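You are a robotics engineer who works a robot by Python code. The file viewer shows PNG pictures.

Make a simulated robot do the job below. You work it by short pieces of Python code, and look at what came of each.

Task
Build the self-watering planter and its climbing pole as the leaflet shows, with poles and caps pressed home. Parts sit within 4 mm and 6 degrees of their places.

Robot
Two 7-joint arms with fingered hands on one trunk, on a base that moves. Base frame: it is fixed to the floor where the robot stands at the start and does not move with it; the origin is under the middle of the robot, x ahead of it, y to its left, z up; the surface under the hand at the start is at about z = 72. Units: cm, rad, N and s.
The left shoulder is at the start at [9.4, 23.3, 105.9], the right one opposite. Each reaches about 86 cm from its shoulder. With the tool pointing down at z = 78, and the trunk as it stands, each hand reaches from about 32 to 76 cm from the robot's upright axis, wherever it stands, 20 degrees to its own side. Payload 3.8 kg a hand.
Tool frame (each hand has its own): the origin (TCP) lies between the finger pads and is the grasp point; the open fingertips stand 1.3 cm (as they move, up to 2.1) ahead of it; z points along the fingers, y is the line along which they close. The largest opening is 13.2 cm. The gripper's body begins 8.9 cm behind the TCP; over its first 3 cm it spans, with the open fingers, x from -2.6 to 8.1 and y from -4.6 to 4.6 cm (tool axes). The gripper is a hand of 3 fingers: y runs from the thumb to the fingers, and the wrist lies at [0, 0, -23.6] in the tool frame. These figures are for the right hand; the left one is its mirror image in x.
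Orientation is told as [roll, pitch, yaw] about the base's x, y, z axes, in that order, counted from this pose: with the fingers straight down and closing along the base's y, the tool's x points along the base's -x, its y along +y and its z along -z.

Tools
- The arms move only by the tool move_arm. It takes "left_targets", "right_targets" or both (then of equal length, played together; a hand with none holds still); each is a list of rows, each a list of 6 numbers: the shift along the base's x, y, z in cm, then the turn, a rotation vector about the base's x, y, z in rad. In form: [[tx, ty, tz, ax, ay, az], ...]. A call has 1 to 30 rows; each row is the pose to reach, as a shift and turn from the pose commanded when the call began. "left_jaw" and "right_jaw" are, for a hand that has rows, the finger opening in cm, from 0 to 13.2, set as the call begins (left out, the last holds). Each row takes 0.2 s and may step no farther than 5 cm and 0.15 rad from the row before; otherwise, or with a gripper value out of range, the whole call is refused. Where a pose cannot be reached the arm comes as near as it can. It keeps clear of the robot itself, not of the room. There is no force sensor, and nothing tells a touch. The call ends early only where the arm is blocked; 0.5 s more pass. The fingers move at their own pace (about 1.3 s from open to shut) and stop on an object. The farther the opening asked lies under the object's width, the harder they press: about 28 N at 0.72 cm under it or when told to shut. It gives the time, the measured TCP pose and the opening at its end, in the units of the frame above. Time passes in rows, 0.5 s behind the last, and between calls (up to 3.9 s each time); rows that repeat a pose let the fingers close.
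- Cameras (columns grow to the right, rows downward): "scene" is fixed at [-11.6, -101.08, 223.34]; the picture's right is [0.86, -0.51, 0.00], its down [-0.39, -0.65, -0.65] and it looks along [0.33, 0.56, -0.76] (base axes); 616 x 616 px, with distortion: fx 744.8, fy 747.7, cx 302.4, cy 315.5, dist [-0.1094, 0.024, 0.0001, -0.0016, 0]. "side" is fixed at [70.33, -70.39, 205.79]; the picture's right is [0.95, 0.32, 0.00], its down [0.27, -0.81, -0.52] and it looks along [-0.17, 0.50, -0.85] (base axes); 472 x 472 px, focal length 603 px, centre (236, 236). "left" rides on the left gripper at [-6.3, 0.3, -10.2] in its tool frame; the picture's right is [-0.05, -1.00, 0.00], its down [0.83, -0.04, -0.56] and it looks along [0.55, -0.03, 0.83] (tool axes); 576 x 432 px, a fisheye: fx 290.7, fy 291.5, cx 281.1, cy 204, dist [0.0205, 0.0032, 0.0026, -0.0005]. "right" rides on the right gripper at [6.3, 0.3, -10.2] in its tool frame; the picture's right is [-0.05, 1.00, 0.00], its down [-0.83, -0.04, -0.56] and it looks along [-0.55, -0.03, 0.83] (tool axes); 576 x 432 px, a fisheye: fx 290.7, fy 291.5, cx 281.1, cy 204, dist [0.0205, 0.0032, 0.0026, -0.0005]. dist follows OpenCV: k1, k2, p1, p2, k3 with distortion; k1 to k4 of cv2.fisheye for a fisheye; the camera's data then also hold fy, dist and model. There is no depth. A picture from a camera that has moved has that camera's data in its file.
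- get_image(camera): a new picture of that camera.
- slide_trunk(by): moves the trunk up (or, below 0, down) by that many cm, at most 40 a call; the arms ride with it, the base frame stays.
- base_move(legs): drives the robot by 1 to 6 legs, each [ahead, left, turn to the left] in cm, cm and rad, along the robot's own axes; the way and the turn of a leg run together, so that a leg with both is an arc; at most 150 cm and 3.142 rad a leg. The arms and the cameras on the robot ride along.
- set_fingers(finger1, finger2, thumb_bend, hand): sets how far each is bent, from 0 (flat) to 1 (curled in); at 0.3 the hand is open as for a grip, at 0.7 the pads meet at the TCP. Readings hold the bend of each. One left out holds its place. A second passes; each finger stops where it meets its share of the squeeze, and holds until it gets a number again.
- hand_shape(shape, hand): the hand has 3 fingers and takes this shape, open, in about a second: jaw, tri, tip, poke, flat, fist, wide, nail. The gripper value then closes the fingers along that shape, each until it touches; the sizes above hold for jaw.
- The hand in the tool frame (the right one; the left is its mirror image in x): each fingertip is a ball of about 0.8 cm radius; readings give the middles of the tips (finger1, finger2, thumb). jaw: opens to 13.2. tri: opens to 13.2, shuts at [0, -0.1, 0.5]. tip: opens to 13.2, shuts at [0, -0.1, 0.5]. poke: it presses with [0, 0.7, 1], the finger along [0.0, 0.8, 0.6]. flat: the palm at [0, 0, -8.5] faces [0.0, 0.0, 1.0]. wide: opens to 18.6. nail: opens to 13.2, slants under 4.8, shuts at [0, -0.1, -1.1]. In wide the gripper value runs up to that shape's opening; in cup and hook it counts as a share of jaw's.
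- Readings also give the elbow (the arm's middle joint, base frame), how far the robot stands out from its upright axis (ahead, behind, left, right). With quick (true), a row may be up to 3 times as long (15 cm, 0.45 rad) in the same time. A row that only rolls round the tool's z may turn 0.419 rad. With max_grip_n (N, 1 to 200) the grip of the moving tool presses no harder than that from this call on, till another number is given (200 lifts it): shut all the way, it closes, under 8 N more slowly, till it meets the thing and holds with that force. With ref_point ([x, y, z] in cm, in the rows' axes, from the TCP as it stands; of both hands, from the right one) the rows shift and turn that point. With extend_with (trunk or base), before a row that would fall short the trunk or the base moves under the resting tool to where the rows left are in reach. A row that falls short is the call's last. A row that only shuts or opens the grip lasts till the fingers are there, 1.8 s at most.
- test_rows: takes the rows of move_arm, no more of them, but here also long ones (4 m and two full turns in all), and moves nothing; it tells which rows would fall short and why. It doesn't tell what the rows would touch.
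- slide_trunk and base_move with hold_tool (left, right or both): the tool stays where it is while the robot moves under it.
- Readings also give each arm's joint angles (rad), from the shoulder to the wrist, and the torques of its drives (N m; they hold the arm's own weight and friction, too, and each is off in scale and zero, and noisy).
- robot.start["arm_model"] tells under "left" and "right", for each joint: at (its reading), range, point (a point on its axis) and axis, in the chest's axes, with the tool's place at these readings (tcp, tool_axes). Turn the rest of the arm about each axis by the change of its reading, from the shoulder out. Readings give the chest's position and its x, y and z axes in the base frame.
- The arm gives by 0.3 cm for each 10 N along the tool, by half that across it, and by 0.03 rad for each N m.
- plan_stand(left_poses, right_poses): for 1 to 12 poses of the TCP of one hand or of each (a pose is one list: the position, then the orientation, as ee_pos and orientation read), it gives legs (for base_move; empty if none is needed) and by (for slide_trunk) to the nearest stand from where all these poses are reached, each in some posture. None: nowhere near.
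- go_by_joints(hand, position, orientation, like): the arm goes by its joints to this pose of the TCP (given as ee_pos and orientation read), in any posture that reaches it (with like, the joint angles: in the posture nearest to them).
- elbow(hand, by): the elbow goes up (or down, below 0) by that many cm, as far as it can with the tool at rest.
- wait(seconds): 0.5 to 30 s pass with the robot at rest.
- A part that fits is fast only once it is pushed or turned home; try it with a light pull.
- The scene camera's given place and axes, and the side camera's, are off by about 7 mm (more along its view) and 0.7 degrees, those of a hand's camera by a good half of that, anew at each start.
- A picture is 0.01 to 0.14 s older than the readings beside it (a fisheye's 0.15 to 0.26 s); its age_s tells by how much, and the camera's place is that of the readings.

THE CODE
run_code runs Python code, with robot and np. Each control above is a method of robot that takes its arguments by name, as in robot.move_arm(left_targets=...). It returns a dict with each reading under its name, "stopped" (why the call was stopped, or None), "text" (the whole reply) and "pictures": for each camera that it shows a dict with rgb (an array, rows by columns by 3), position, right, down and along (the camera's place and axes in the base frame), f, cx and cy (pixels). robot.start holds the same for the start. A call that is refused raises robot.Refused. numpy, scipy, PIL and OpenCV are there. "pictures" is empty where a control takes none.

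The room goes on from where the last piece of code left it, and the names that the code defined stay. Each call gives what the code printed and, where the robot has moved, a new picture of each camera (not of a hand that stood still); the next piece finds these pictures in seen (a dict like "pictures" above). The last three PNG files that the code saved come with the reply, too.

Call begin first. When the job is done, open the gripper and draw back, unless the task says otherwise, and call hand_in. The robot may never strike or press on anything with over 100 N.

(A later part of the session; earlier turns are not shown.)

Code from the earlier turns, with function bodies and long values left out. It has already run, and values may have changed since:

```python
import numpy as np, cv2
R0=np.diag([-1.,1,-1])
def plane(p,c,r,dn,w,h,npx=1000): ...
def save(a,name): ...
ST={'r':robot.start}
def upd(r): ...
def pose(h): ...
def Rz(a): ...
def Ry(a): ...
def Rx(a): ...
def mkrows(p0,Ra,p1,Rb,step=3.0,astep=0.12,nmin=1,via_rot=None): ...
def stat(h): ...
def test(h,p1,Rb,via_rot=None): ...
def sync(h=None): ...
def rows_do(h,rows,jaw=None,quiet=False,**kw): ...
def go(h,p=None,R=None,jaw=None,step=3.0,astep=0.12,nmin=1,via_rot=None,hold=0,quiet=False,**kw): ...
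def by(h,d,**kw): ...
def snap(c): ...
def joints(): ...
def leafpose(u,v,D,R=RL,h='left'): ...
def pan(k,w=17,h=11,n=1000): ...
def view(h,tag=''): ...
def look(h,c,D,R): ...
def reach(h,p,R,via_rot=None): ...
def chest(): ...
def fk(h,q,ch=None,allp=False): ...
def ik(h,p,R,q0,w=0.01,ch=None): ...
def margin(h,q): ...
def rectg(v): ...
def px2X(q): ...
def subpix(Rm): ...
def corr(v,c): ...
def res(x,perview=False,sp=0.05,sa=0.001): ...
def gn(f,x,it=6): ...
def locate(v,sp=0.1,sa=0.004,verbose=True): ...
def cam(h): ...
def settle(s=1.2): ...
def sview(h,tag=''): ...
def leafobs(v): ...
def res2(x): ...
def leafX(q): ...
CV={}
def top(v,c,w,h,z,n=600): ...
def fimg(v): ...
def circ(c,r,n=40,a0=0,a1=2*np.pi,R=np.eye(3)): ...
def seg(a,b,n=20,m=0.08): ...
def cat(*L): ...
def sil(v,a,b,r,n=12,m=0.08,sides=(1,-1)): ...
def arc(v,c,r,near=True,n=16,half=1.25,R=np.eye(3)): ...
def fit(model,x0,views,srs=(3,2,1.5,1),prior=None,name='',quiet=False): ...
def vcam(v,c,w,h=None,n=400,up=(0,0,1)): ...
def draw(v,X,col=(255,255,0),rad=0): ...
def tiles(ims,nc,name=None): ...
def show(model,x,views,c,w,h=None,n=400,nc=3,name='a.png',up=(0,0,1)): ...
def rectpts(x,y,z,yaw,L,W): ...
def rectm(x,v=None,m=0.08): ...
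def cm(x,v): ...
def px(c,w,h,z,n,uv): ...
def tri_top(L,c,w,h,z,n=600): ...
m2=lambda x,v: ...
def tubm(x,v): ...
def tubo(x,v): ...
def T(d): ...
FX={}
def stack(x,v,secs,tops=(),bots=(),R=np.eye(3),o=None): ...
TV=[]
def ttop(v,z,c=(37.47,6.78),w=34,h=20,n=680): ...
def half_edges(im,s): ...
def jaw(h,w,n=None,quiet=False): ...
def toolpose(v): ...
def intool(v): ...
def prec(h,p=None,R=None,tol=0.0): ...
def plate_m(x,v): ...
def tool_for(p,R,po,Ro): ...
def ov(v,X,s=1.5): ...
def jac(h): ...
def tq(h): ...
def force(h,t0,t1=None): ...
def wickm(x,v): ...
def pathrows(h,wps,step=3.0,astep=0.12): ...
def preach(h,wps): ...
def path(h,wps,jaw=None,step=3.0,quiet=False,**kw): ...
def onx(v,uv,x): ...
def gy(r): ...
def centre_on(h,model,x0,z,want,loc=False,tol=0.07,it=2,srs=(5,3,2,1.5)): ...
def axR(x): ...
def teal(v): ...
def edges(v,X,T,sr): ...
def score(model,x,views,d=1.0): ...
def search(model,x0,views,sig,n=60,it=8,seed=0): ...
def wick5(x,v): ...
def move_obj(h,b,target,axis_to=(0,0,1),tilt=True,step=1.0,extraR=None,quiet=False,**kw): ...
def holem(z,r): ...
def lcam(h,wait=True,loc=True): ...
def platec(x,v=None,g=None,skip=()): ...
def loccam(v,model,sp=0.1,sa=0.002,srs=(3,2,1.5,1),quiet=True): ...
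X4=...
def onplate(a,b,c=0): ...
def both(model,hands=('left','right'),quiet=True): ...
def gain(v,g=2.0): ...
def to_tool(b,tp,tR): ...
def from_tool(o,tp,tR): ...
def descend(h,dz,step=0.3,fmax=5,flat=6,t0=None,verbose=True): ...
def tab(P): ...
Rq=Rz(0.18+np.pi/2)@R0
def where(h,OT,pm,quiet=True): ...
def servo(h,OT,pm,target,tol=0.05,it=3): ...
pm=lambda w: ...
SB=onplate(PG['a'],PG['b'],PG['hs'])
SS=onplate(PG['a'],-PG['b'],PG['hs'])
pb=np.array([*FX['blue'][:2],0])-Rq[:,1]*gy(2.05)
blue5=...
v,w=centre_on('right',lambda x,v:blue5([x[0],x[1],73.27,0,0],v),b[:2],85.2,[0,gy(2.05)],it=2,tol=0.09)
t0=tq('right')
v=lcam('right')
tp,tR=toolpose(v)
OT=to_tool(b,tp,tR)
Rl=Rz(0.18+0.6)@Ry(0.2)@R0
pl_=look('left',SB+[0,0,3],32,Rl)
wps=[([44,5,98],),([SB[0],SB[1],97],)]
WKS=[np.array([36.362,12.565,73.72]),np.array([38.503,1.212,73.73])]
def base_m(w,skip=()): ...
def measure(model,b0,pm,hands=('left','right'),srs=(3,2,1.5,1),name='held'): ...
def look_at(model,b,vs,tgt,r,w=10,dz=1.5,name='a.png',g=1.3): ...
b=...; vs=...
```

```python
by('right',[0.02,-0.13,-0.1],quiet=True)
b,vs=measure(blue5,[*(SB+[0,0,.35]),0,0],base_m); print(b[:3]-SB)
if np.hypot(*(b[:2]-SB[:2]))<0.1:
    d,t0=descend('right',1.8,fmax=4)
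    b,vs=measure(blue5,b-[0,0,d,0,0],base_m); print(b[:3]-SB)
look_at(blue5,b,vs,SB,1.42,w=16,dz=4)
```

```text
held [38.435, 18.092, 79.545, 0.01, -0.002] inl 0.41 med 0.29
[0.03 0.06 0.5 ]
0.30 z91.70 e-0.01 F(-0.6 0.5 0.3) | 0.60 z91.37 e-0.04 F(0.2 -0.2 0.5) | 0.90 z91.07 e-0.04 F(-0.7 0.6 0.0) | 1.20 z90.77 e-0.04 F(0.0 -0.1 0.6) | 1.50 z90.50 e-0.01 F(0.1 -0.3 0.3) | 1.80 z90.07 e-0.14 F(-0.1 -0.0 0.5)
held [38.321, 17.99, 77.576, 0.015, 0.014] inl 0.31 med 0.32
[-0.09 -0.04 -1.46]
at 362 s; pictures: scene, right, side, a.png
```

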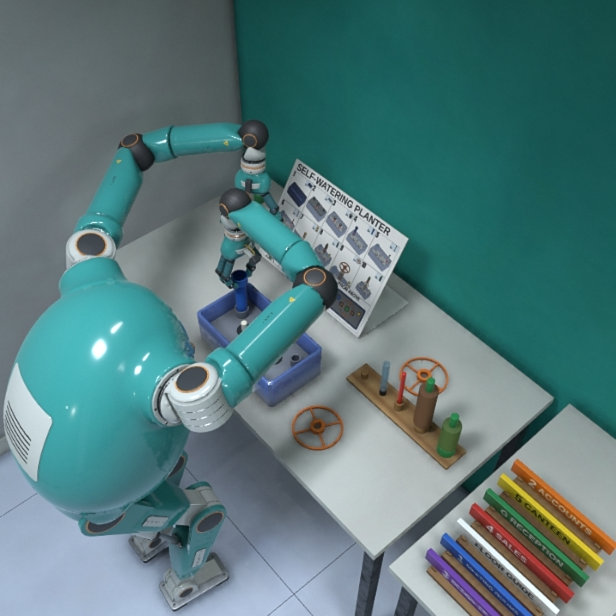

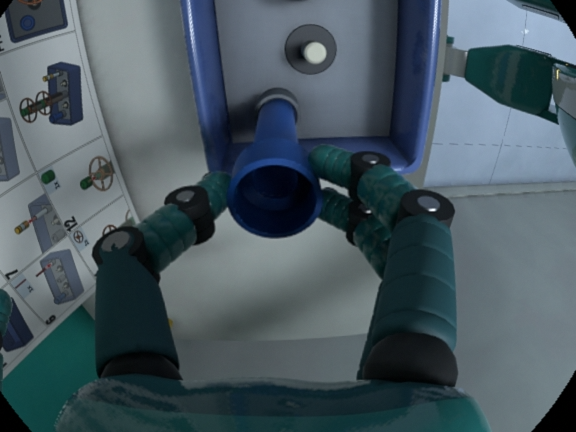

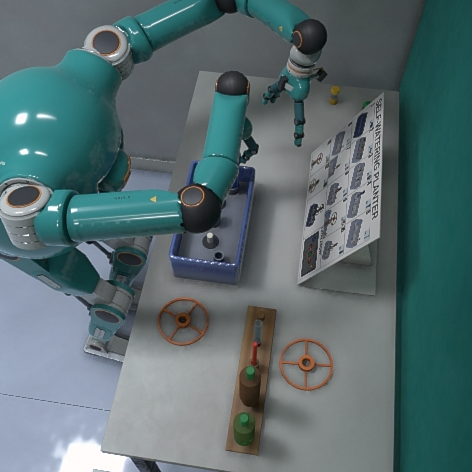

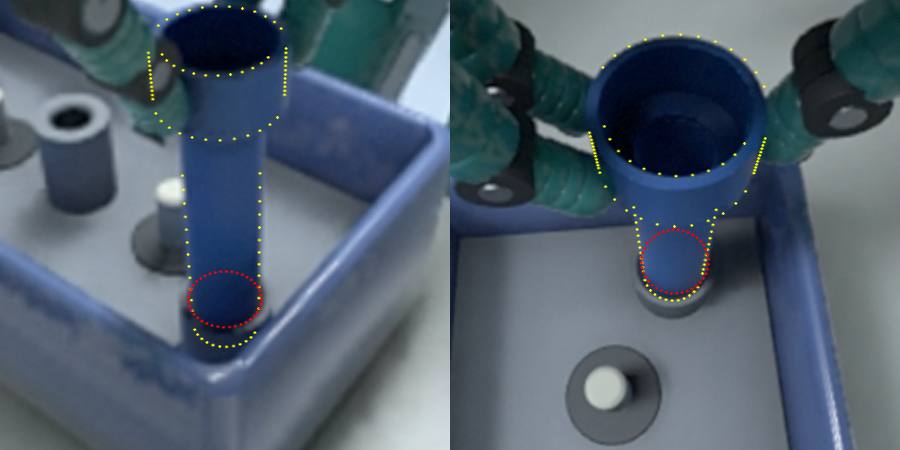

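```python
d,t0=descend('right',5.4,step=0.3,fmax=5,t0=t0)
def bluetop(x,v): return stack(x,v,[(10.95,12.95,2.05),(7,9.5,1.31)],[(12.95,2.05)],[(10.9,2.05),(12.95,1.7)],R=axR(x),o=np.array(x[:3]))
b,vs=measure(bluetop,np.r_[SB[:2],b[2]-d+0.1,0,0],base_m); print(b[:3]-SB)
look_at(bluetop,b,vs,SB,1.42,w=16,dz=4)
```

```text
0.30 z89.76 e-0.15 F(0.0 -0.4 1.3) | 0.60 z89.56 e-0.05 F(0.1 -0.5 1.0) | 0.90 z89.28 e-0.03 F(0.2 -0.3 0.5) | 1.20 z88.97 e-0.04 F(0.4 -0.3 -0.6) | 1.50 z88.68 e-0.03 F(0.4 -0.3 0.6) | 1.80 z88.27 e-0.14 F(0.4 -0.3 0.5) | 2.10 z87.98 e-0.13 F(0.3 -0.4 0.4) | 2.40 z87.70 e-0.11 F(-0.3 0.1 0.0) | 2.70 z87.35 e-0.16 F(-0.1 0.4 -0.6) | 3.00 z87.20 e-0.01 F(0.2 -0.6 0.7) | 3.30 z86.76 e-0.15 F(0.3 -0.5 0.7) | 3.60 z86.47 e-0.14 F(-0.1 0.1 0.2) | 3.90 z86.24 e-0.07 F(0.6 -0.2 0.4) | 4.20 z85.90 e-0.11 F(-0.1 0.0 0.3) | 4.50 z85.87 e0.16 F(0.3 -0.1 4.4) | 4.80 z85.83 e0.42 F(-1.0 0.1 9.0) | STOP
held [38.213, 17.977, 73.111, 0.003, 0.017] inl 0.31 med 0.21
[-0.19 -0.06 -5.93]
at 374 s; pictures: scene, right, side, a.png
```

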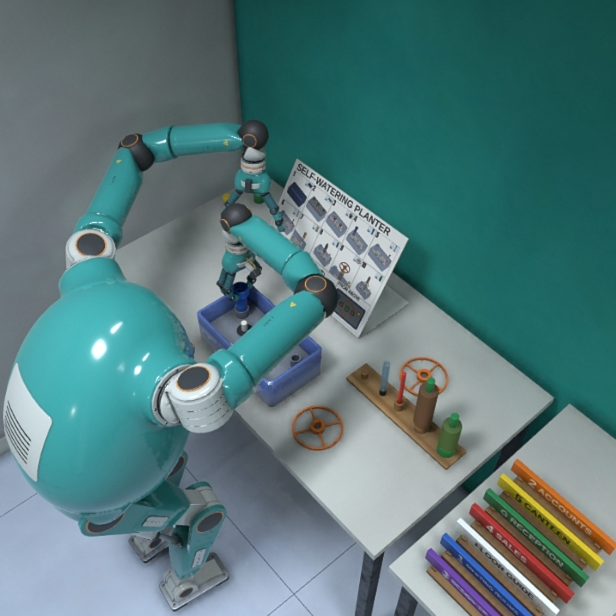

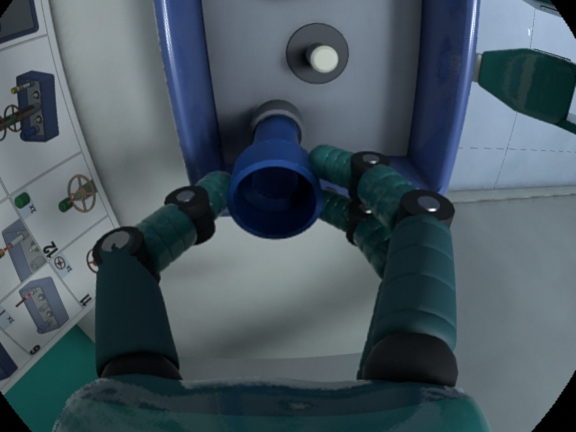

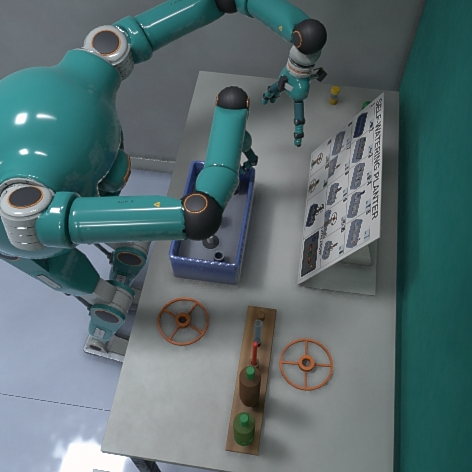

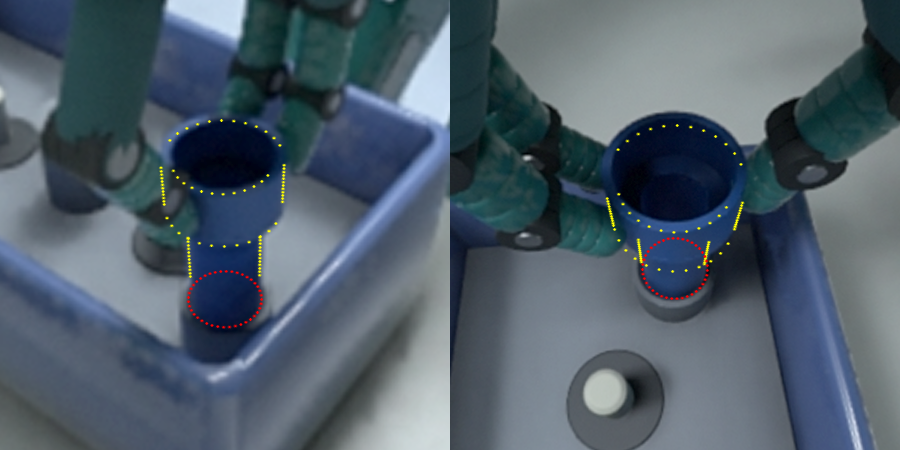

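```python
by('right',[0,0,0.3],quiet=True); jaw('right',6.5); by('right',[0,0,6],step=1.5)
b,vs=measure(bluetop,np.r_[SB[:2],73.45,0,0],base_m); print(b[:3]-SB); BLUE=b.copy()
ims=[]
for z in (73.0,73.5):
    ims+= [ttop(v,z,n=440) for v in (TV[0],CV[22],CV[37])]
tiles(ims,3,'b.png')
look_at(bluetop,b,vs,SB,1.42,w=16,dz=4)
```

```text
right gap 6.45 tips [[1.18, 3.94, 0.5], [-1.23, 4.05, 0.48], [-0.03, -4.18, 0.31]] bend [0.5, 0.5, 0.5]
right at [38.71 17.94 91.68] err [ 0.09  0.01 -0.03] aerr [ 0.1  0.1 -0.3] gap 6.45 t 377.6
held [38.819, 18.541, 73.373, 0.036, -0.032] inl 0.48 med 0.24
[ 0.41  0.51 -5.67]
at 379 s; pictures: scene, right, side, b.png, a.png
```

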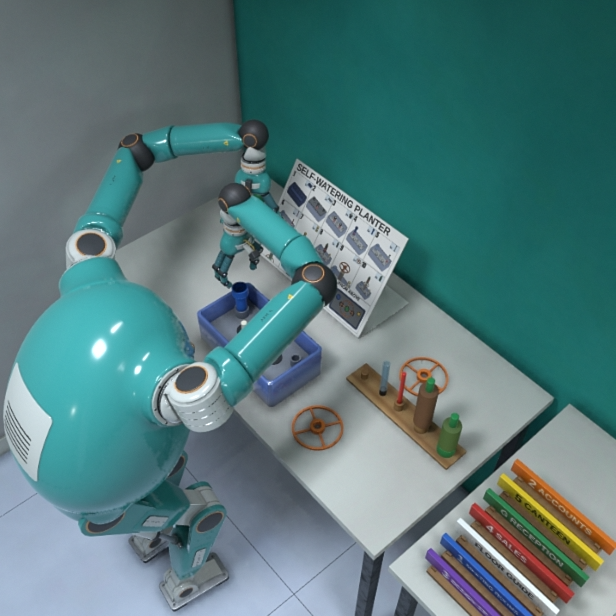

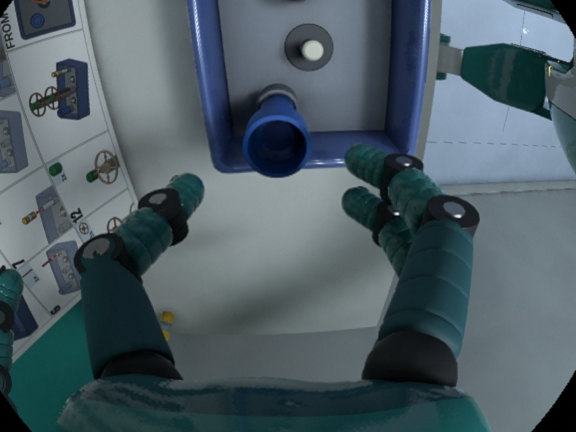

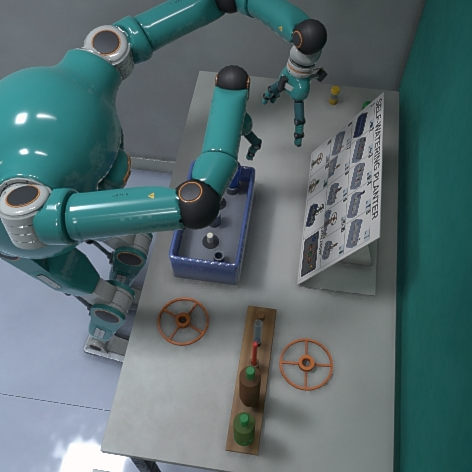

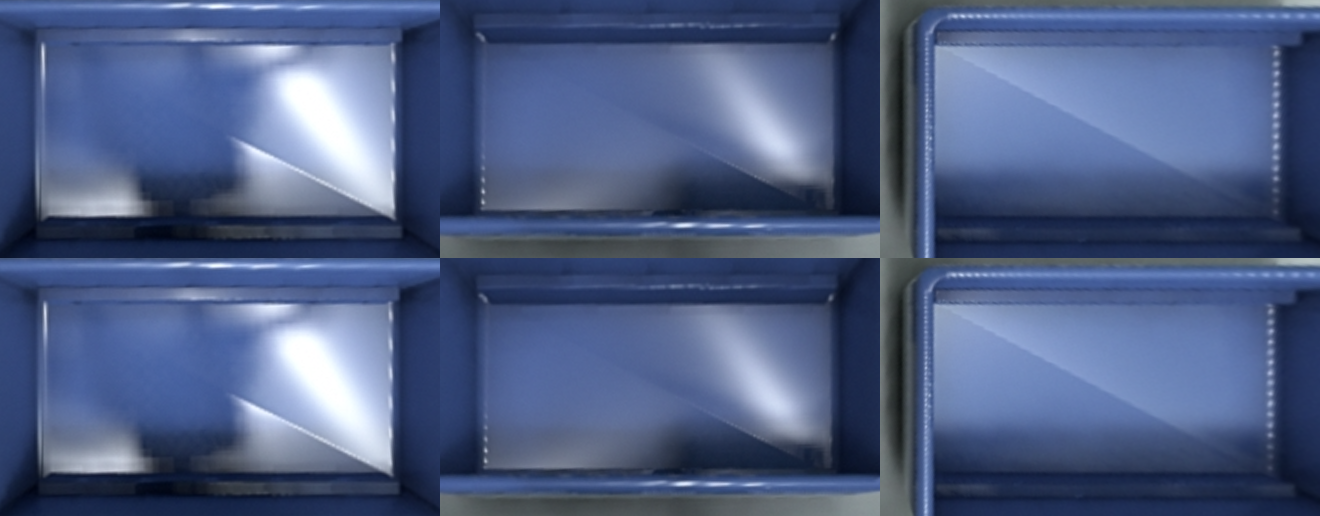

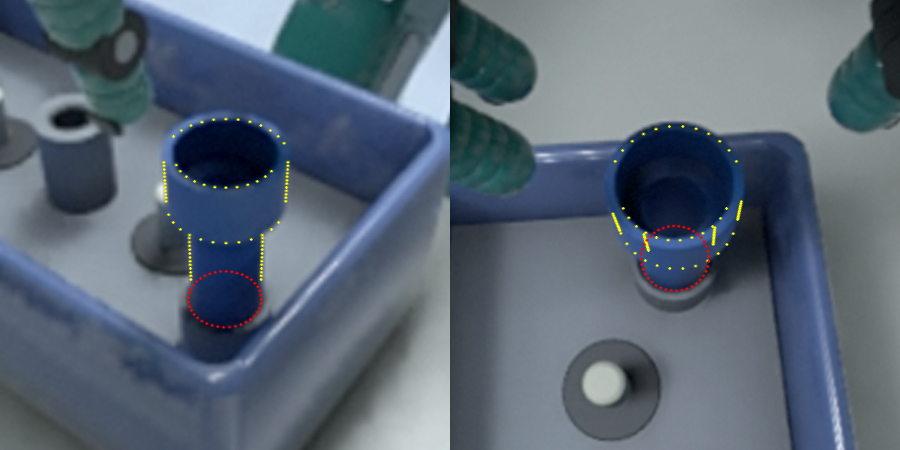

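```python
pc=np.array([*FX['clear'][:2],0])-Rq[:,1]*gy(0.8)
wps=[([40,12,97],),(pc+[0,2,96],),(pc+[0,0,88],)]
if preach('right',wps+[(pc+[0,0,84.5],)]): path('right',wps,jaw=4.5,step=2.5)
Rl=Rz(0.18+0.85)@Ry(0.25)@R0; pl_=look('left',SS+[0,0,3],31,Rl); print(pl_)
if reach('left',pl_,Rl): go('left',pl_,Rl,quiet=True)
v=lcam('right')
def clear5(x,v,g=(11.75,0.84)): return stack(x,v,[(0.1,5.8,g[1]),(5.9,g[0],g[1])],[(g[0],g[1])],[(0.0,g[1])],R=axR(x),o=np.array(x[:3]))
b=fit(lambda x,v:clear5([x[0],x[1],73.3,x[2],x[3]],v,x[4:]),[*FX['clear'][:2],0,0,11.75,0.84],[v,CV[24],CV[26],CV[13],CV[25],CV[23]],srs=(3,2,1.5,1),name='clear')
b=np.array([b[0],b[1],73.3,b[2],b[3]]); show(clear5,b,[v,CV[24]],b[:3]+[0,0,8],14,14,500,2); joints()
```

```text
right at [ 57.45 -19.4   87.92] err [-0.11 -0.05 -0.08] aerr [ 0.1  0.1 -0.3] gap 4.47 t 383.8
[49.08  9.38 94.43]
clear [57.332, -19.415, -0.002, -0.0, 11.761, 0.871] inl 0.73 med 0.24
left [2.0, 0.864, -1.133, 1.574, -1.258, 1.623, 0.539] elb [35.31, 37.97, 111.67]
right [1.773, 1.258, -1.129, 1.641, -1.482, 1.62, 0.744] elb [37.32, -41.65, 109.75]
at 387 s; pictures: scene, right, left, side, a.png
```

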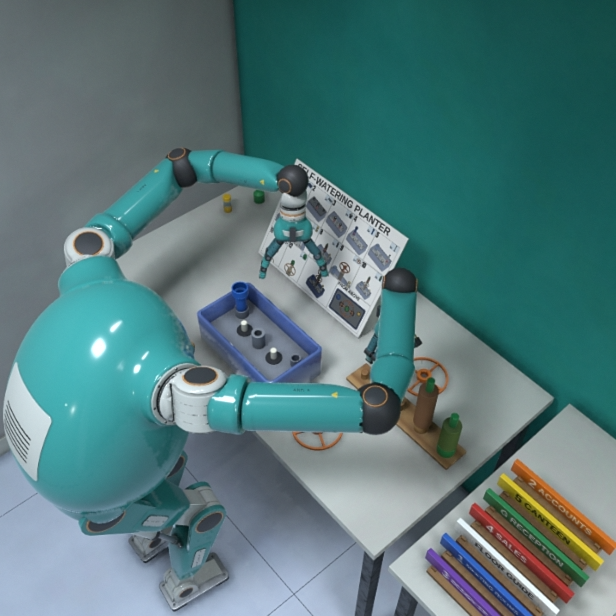

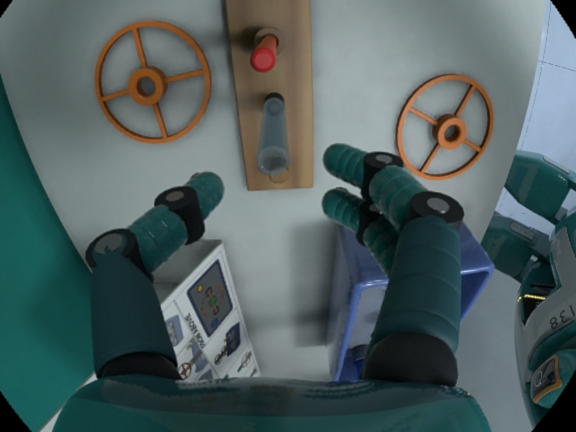

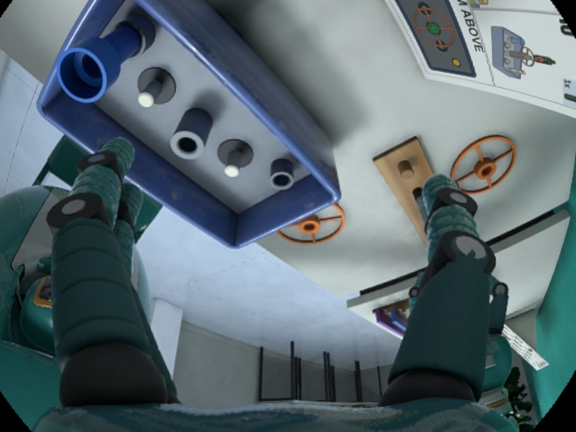

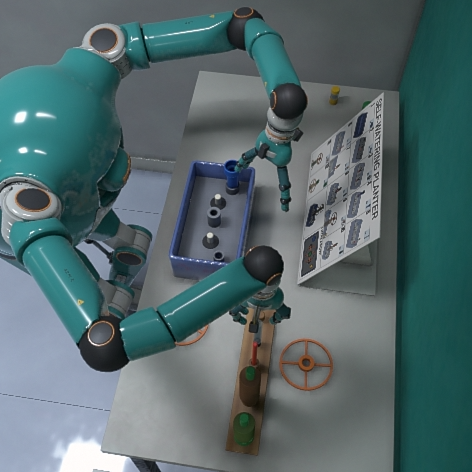

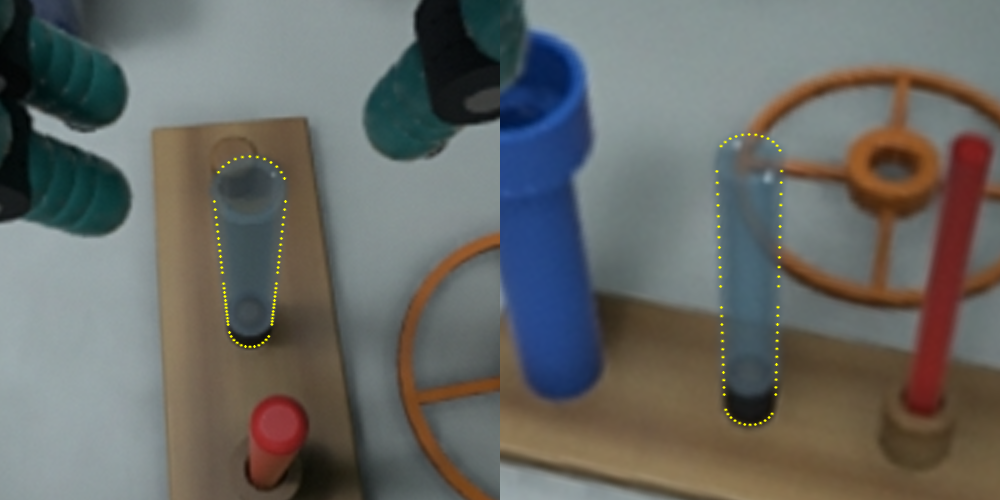

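```python
go('right',pc+[0.08,0.03,84.4],step=1,quiet=True)
v,w=centre_on('right',lambda x,v:clear5([x[0],x[1],73.3,0,0],v),b[:2],84.0,[0,gy(0.8)],it=2,tol=0.07,srs=(3,2,1.5))
jaw('right',2.2,n=6); jaw('right',0)
v=lcam('right'); b=fit(clear5,[*w,73.3,0,0],[v],srs=(4,3,2,1.5,1),prior=[.3,.3,.02,.05,.05],name='clear closed'); show(clear5,b,[v],b[:3]+[0,0,8],14,14,500,1);
```

```text
obj [ 57.37 -19.41] in tool [0.13 0.32 0.37] tool z 84.37
obj [ 57.3 -19.5] in tool [0.08 0.23 0.25] tool z 84.25
obj [ 57.26 -19.42] in tool [-0.09  0.17  0.4 ] tool z 84.4
right gap 1.99 tips [[1.22, 1.86, 0.64], [-1.17, 1.93, 0.58], [0.0, -1.91, 0.37]] bend [0.64, 0.63, 0.64]
right gap 0.61 tips [[1.15, 0.91, 0.6], [-1.2, 1.16, 0.65], [0.02, -1.4, 0.44]] bend [0.69, 0.67, 0.67]
clear closed [57.367, -19.555, 73.303, -0.012, -0.013] inl 0.46 med 0.27
at 397 s; pictures: scene, right, side, a.png
```

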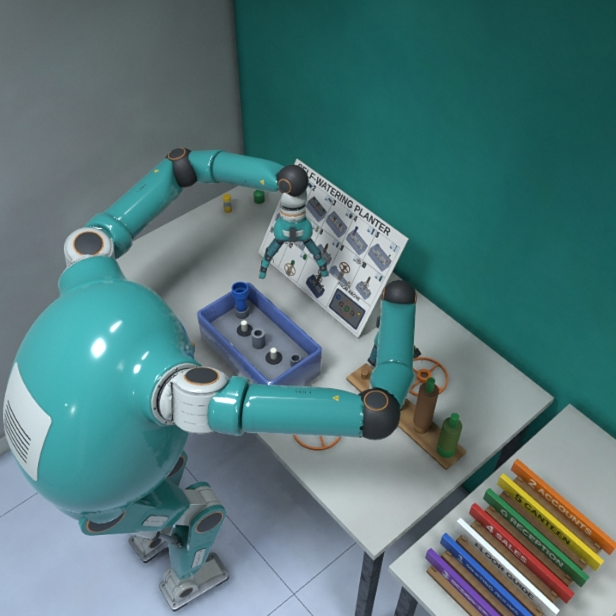

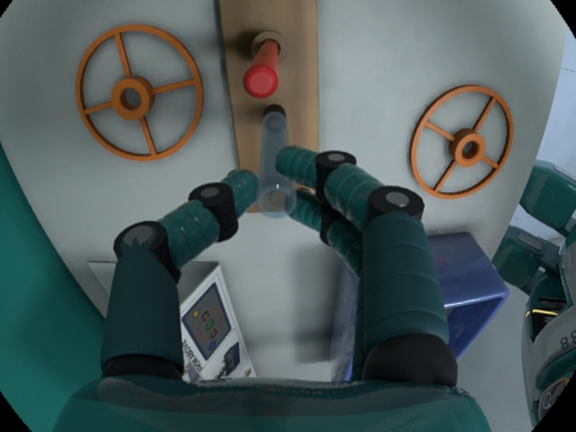

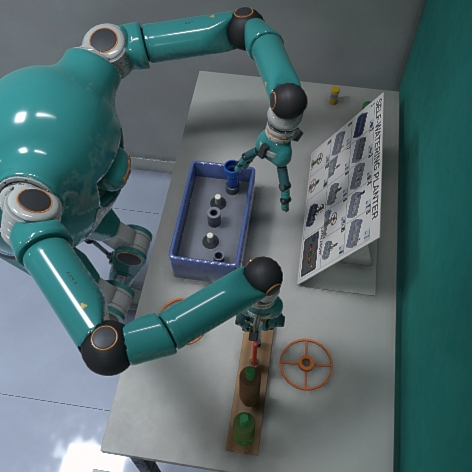

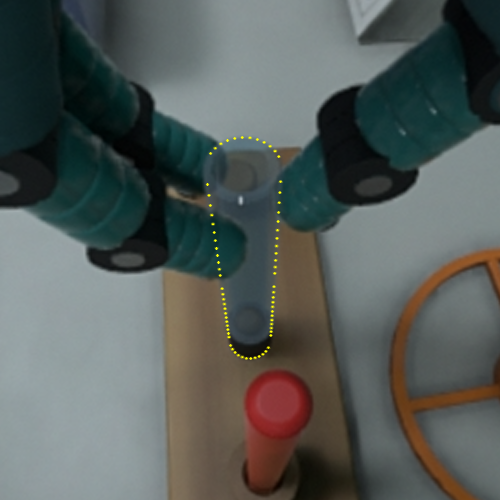

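```python
OT=to_tool(b,*toolpose(v)); t0=tq('right')
for k in range(3):
    by('right',[0,0,1.5],step=0.4,quiet=True); print(force('right',t0))
v=lcam('right'); b=fit(clear5,from_tool(OT,*toolpose(v)),[v],srs=(4,3,2,1.5,1),prior=[.3,.3,.05,.05,.05],name='lifted'); OT=to_tool(b,*toolpose(v)); print(OT,ST['r']['right_finger_gap'])
by('right',[0,0,6.5],step=1.5,quiet=True)
wps=[([SS[0]+.25,SS[1],95.3],),([SS[0]+.25,SS[1],93],)]
if preach('right',wps+[([SS[0],SS[1],84],)]):
    path('right',wps,step=2)
    vs=both(base_m,quiet=False); b0=from_tool(OT,*toolpose(vs[1])); print(b0)
    b=fit(clear5,b0,vs,srs=(4,3,2,1.5,1),prior=[.5,.5,.5,.05,.05],name='held LR'); look_at(clear5,b,vs,SS,0.92,w=18,dz=6)
```

```text
[-0.02  0.02 -0.19]
[-0.2  -0.19  0.05]
[-0.43 -0.55  0.16]
lifted [57.704, -19.714, 78.191, 0.006, -0.044] inl 0.67 med 0.19
(array([ 0.45, -0.3 , 10.65]), array([-0.02,  0.06, -1.  ])) 0.66
right at [42.68 -3.19 92.95] err [ 0.15 -0.03 -0.05] aerr [-0.1  0.2 -0.4] gap 0.66 t 406.0
cam shift [ 0.08 -0.08  0.  ] rot [-0.    0.    0.02] n 90 of 120
cam shift [0.16 0.11 0.05] rot [ 0.06  0.03 -0.15] n 58 of 84
[42.8  -3.08 82.24  0.01 -0.04]
held LR [42.795, -2.976, 81.687, -0.005, -0.041] inl 0.55 med 0.23
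at 407 s; pictures: scene, right, side, a.png
```

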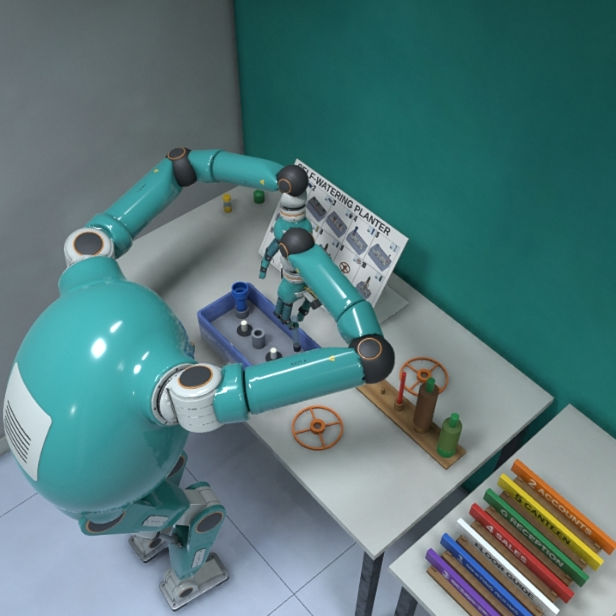

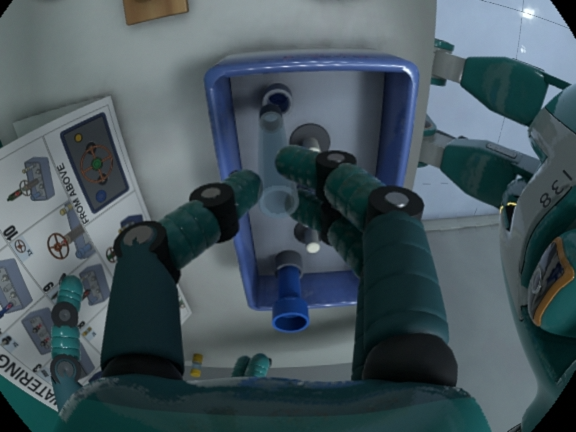

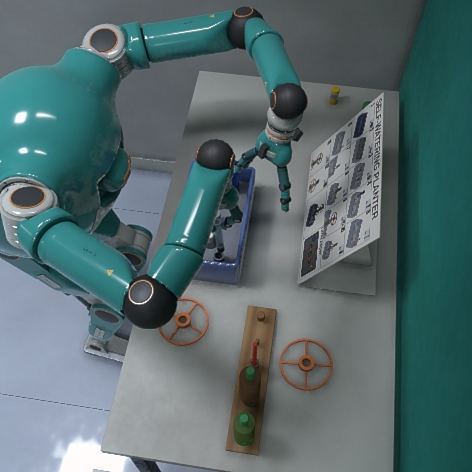

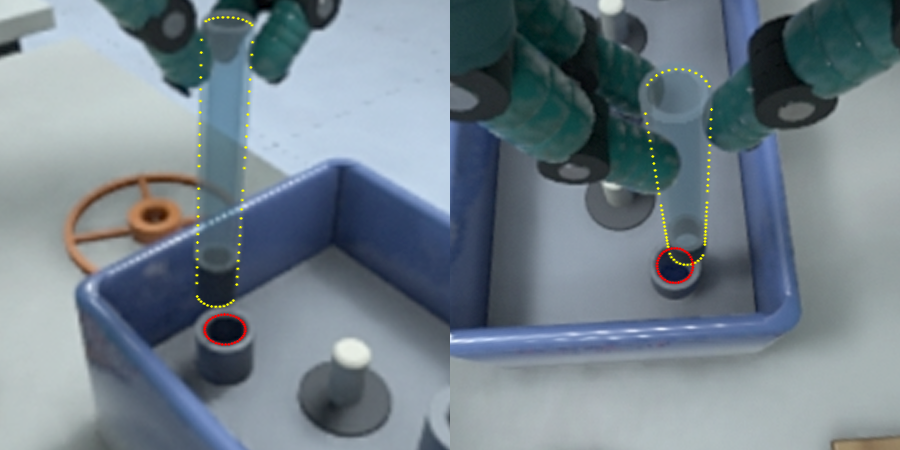

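```python
def lineup(h,model,b,tgt,dz,pm,it=3,tol=0.05,atol=0.008,g=1.0):
    for k in range(it):
        bb=b.copy()
        if k: 
            bb[3:]=np.where(np.abs(b[3:])>atol,b[3:]*0.8,0); bb[:2]=tgt[:2]+(b[:2]-tgt[:2])*0.85
        move_obj(h,bb,tgt+[0,0,dz],quiet=True)
        b,vs=measure(model,np.r_[tgt+[0,0,dz],0,0],pm); print('   off',b[:3]-tgt,'tilt',b[3:]*57.3)
        if np.hypot(*(b[:2]-tgt[:2]))<tol and np.abs(b[3:]).max()<atol*1.5: break
    return b,vs
b,vs=lineup('right',clear5,b,SS,0.5,base_m)
look_at(clear5,b,vs,SS,0.92,w=7,dz=1.5,g=1.6)
```

```text
held [42.198, -3.372, 79.561, -0.025, 0.006] inl 0.35 med 0.25
   off [-0.08 -0.21  0.52] tilt [-1.43  0.32]
held [42.389, -3.087, 79.56, 0.008, -0.003] inl 0.40 med 0.25
   off [0.11 0.08 0.52] tilt [ 0.44 -0.16]
held [42.134, -3.339, 79.461, 0.004, 0.005] inl 0.44 med 0.37
   off [-0.14 -0.18  0.42] tilt [0.21 0.28]
at 413 s; pictures: scene, right, side, a.png
```

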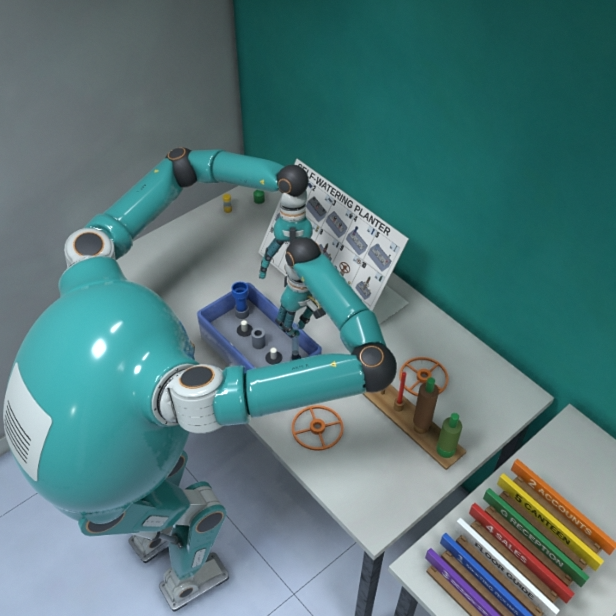

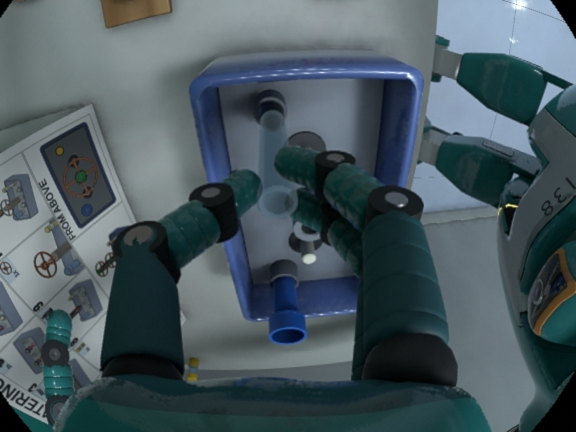

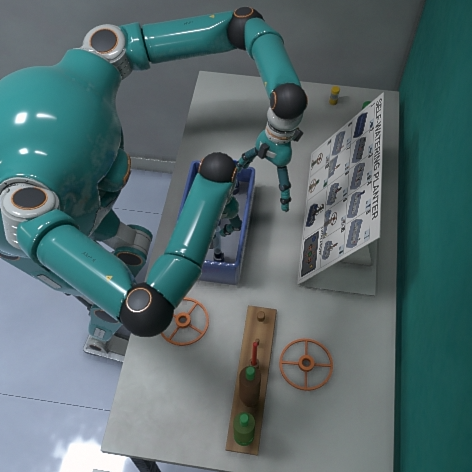

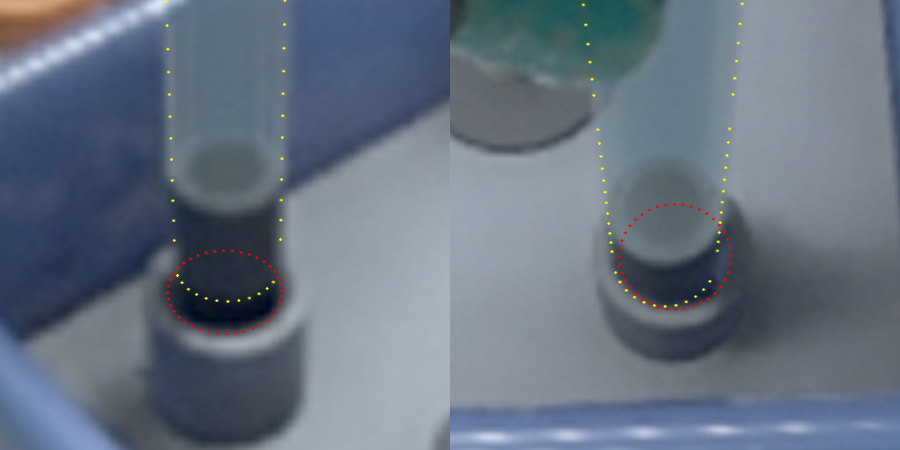

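```python
Rl=Rz(0.18+0.2)@Ry(0.12)@R0; pl_=look('left',SS+[0,0,3],31,Rl); print(pl_)
wps=[([54,8,96],Rz(0.7)@Ry(0.2)@R0),(pl_,Rl)]
if preach('left',wps): path('left',wps,step=2)
def clear5(x,v): return stack(x,v,[(0.15,1.6,0.74),(2.3,6.5,0.88),(6.6,11.75,0.88)],[(11.75,0.88)],[(0.0,0.74),(1.9,0.85)],R=axR(x),o=np.array(x[:3]))
b,vs=measure(clear5,np.r_[SS+[0,0,.45],0,0],base_m); print(b[:3]-SS); joints()
look_at(clear5,b,vs,SS,0.92,w=7,dz=1.5,g=1.6)
```

```text
[53.68  2.07 96.17]
left at [53.42  1.9  96.2 ] err [-0.26 -0.17  0.03] aerr [ 0.4 -0.  -0.2] gap 13.22 t 414.6
held [42.188, -3.272, 79.589, 0.002, -0.007] inl 0.37 med 0.32
[-0.09 -0.11  0.55]
left [2.176, 0.501, -1.194, 1.124, -1.363, 1.787, -0.166] elb [38.04, 25.81, 113.75]
right [1.943, 1.025, -1.14, 2.047, -1.365, 1.621, 1.421] elb [41.26, -33.95, 110.89]
at 416 s; pictures: scene, left, side, a.png
```

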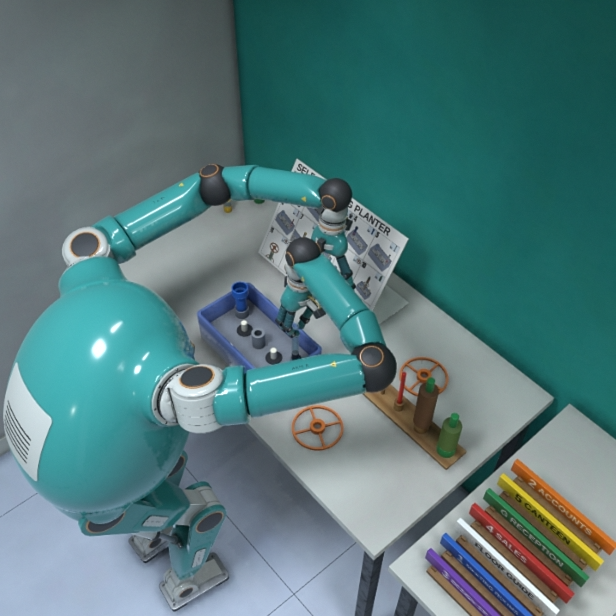

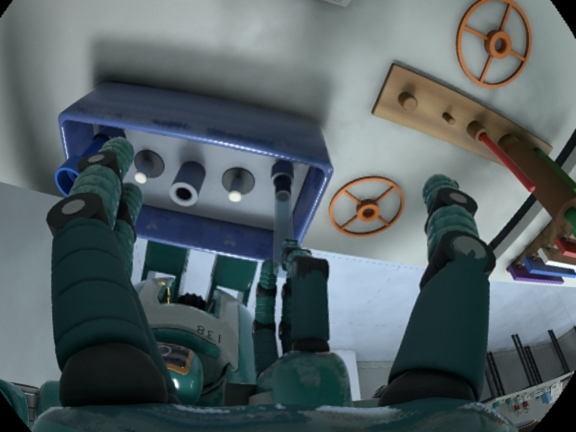

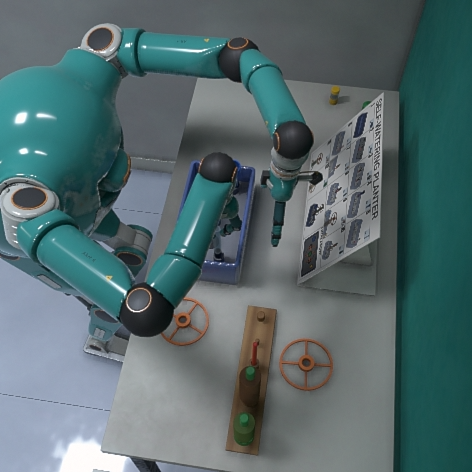

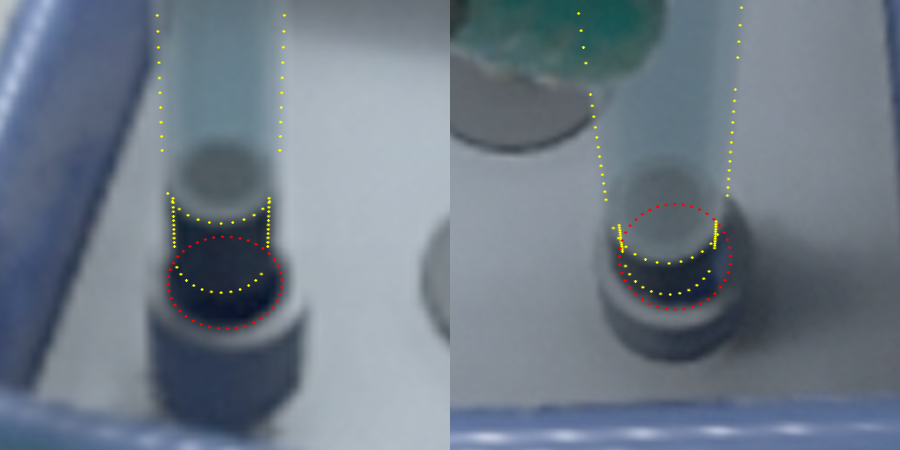

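```python
def clear5(x,v): return stack(x,v,[(0.15,1.6,0.8),(2.3,6.5,0.85),(6.6,11.75,0.85)],[(11.75,0.85)],[(0.0,0.8),(1.9,0.83)],R=axR(x),o=np.array(x[:3]))
by('right',[0.08,0.08,-0.15],quiet=True)
b,vs=measure(clear5,np.r_[SS+[0,0,.35],0,0],base_m); print(b[:3]-SS)
if np.hypot(*(b[:2]-SS[:2]))>0.06:
    by('right',np.r_[(SS[:2]-b[:2])*0.7,0],quiet=True); b,vs=measure(clear5,np.r_[SS+[0,0,.35],0,0],base_m); print(b[:3]-SS)
d,t0=descend('right',1.25,step=0.25,fmax=2.8)
vs=both(base_m); look_at(clear5,b-[0,0,d,0,0],vs,SS,0.92,w=16,dz=5,g=1.4)
```

```text
held [42.194, -3.237, 79.288, -0.003, 0.007] inl 0.38 med 0.29
[-0.08 -0.07  0.25]
held [42.307, -3.169, 79.347, -0.008, -0.011] inl 0.43 med 0.28
[ 0.03 -0.01  0.31]
0.25 z90.10 e-0.31 F(0.1 -0.5 0.8) | 0.50 z90.10 e-0.06 F(-0.1 -0.7 0.8) | 0.75 z89.87 e-0.04 F(0.2 -0.5 0.9) | 1.00 z89.69 e0.03 F(0.3 0.5 -0.3) | 1.25 z89.43 e0.02 F(0.2 -0.6 0.9)
at 424 s; pictures: scene, right, side, a.png
```

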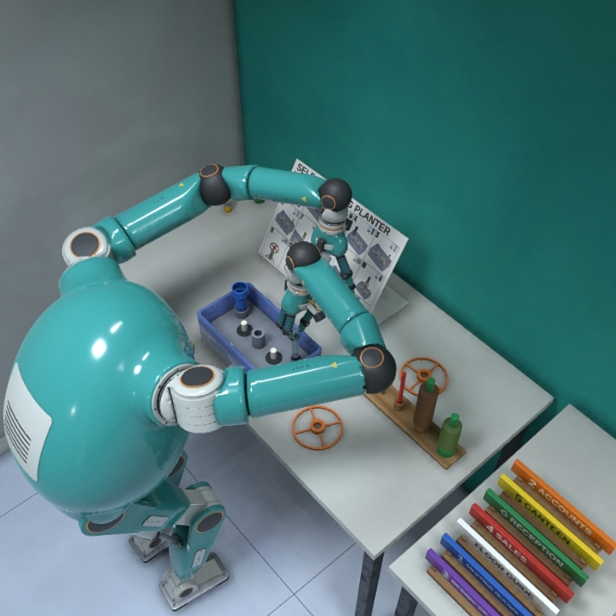

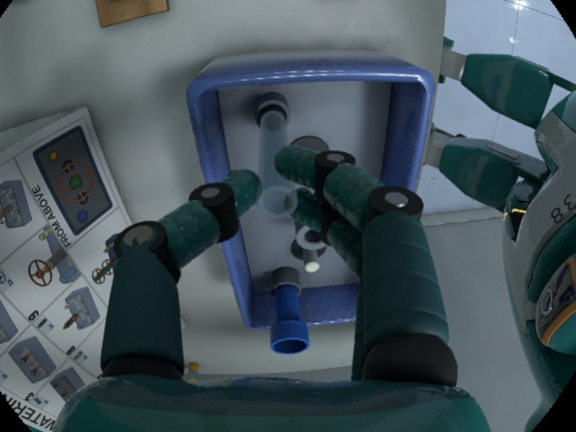

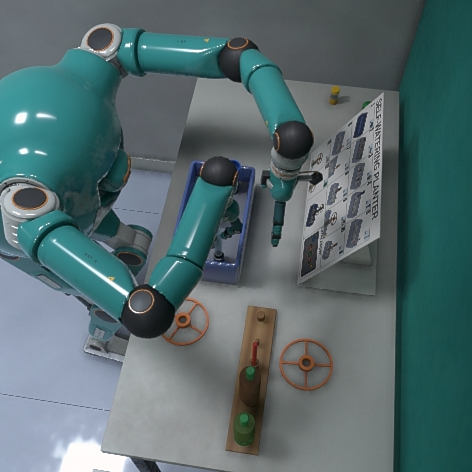

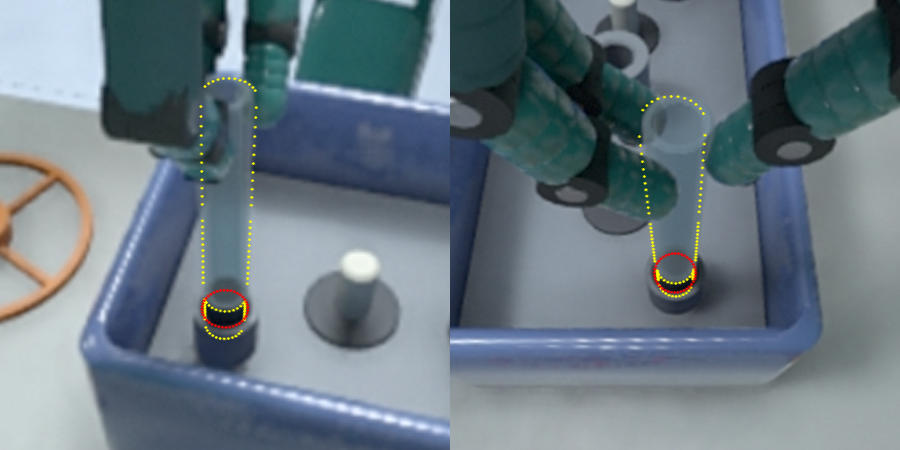

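```python
d2,t0=descend('right',5.4,step=0.3,fmax=3.0,t0=t0)
def cleartop(x,v): return stack(x,v,[(7,11.75,0.85)],[(11.75,0.85)],[(11.75,0.85)],R=axR(x),o=np.array(x[:3]))
vs=both(base_m); b=np.r_[SS[:2],79.35-d-d2+0.15,0,0]; print(b); look_at(cleartop,b,vs,SS,0.92,w=14,dz=3,g=1.4)
```

```text
0.30 z88.97 e-0.14 F(0.2 -0.4 0.5) | 0.60 z88.84 e0.03 F(0.3 -0.5 0.6) | 0.90 z88.52 e0.01 F(0.2 -0.3 0.0) | 1.20 z88.14 e-0.07 F(0.2 -0.4 0.4) | 1.50 z87.71 e-0.20 F(0.1 -0.7 1.1) | 1.80 z87.58 e-0.03 F(0.2 -0.5 0.8) | 2.10 z87.30 e-0.01 F(0.2 -0.4 0.7) | 2.40 z87.04 e0.03 F(0.2 -0.5 0.9) | 2.70 z86.74 e0.03 F(0.0 -0.5 1.0) | 3.00 z86.31 e-0.10 F(0.0 -0.4 0.7) | 3.30 z86.12 e0.01 F(0.1 0.4 -0.0) | 3.60 z85.68 e-0.13 F(0.3 -0.1 0.3) | 3.90 z85.40 e-0.11 F(0.1 -0.5 0.7) | 4.20 z85.13 e-0.08 F(0.2 -0.2 0.1) | 4.50 z84.79 e-0.12 F(0.1 -0.2 0.2) | 4.80 z84.57 e-0.04 F(0.7 0.4 -0.3) | 5.10 z84.42 e0.11 F(0.4 0.9 3.7) | STOP
[42.28 -3.16 73.15  0.    0.  ]
at 437 s; pictures: scene, right, side, a.png
```

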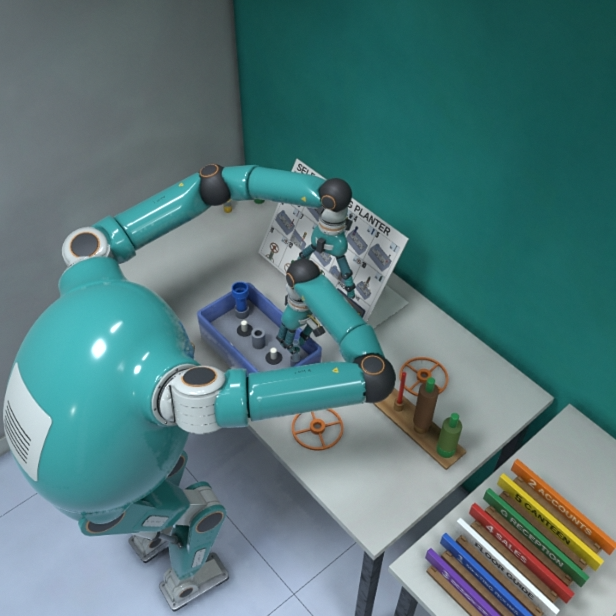

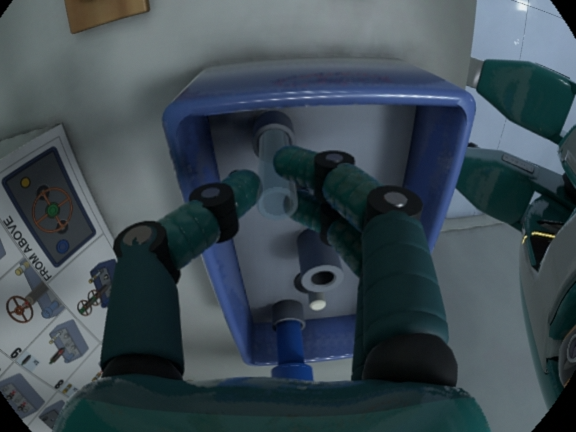

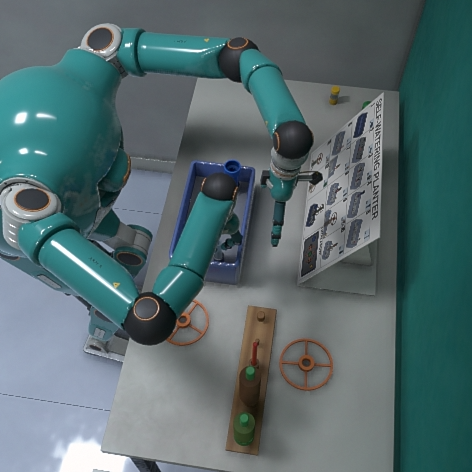

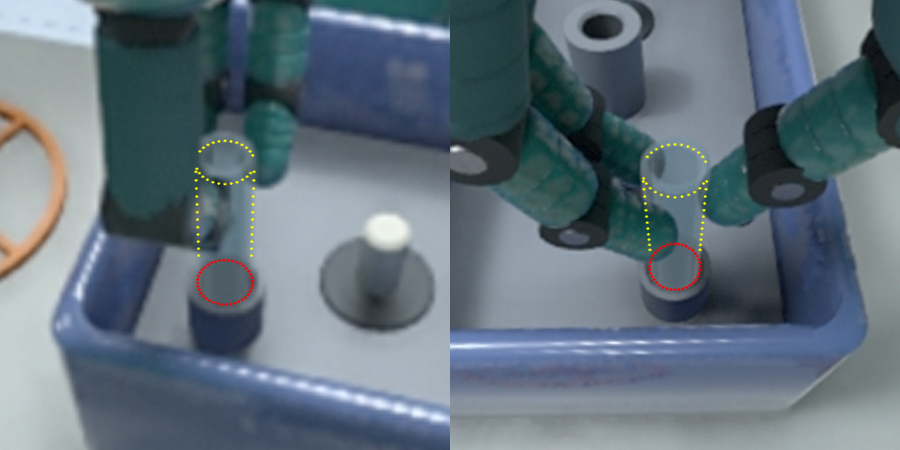

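```python
by('right',[0,0,0.1],quiet=True); jaw('right',4.5); by('right',[0,0,3],step=1,quiet=True)
vs=both(base_m); by('right',[-3,-2,3],step=1.5,quiet=True); vs+=both(base_m,('right',))
def mouth(x,v): 
    c=np.array(x[:3]); return cat(circ(c,x[3],24),circ(c,x[4],20),sil(v,c,SS*0.0+np.r_[x[5],x[6],79.3],x[3],14))
m=fit(mouth,[*SS[:2],85.15,0.85,0.6,*SS[:2]],vs,srs=(2,1.5,1),prior=[.3,.3,.3,.1,.1,.1,.1],name='mouth')
tiles([vcam(v,m[:3]-[0,0,1],6,6,420) for v in vs]+[draw(vcam(v,m[:3]-[0,0,1],6,6,420),mouth(m,v)[0]) for v in vs],3,'a.png');
```

```text
right gap 4.45 tips [[1.2, 2.98, 0.58], [-1.23, 3.12, 0.53], [-0.08, -3.16, 0.52]] bend [0.57, 0.56, 0.57]
mouth [42.19, -3.214, 85.222, 0.882, 0.612, 42.232, -3.201] inl 0.50 med 0.32
at 444 s; pictures: scene, right, side, a.png
```

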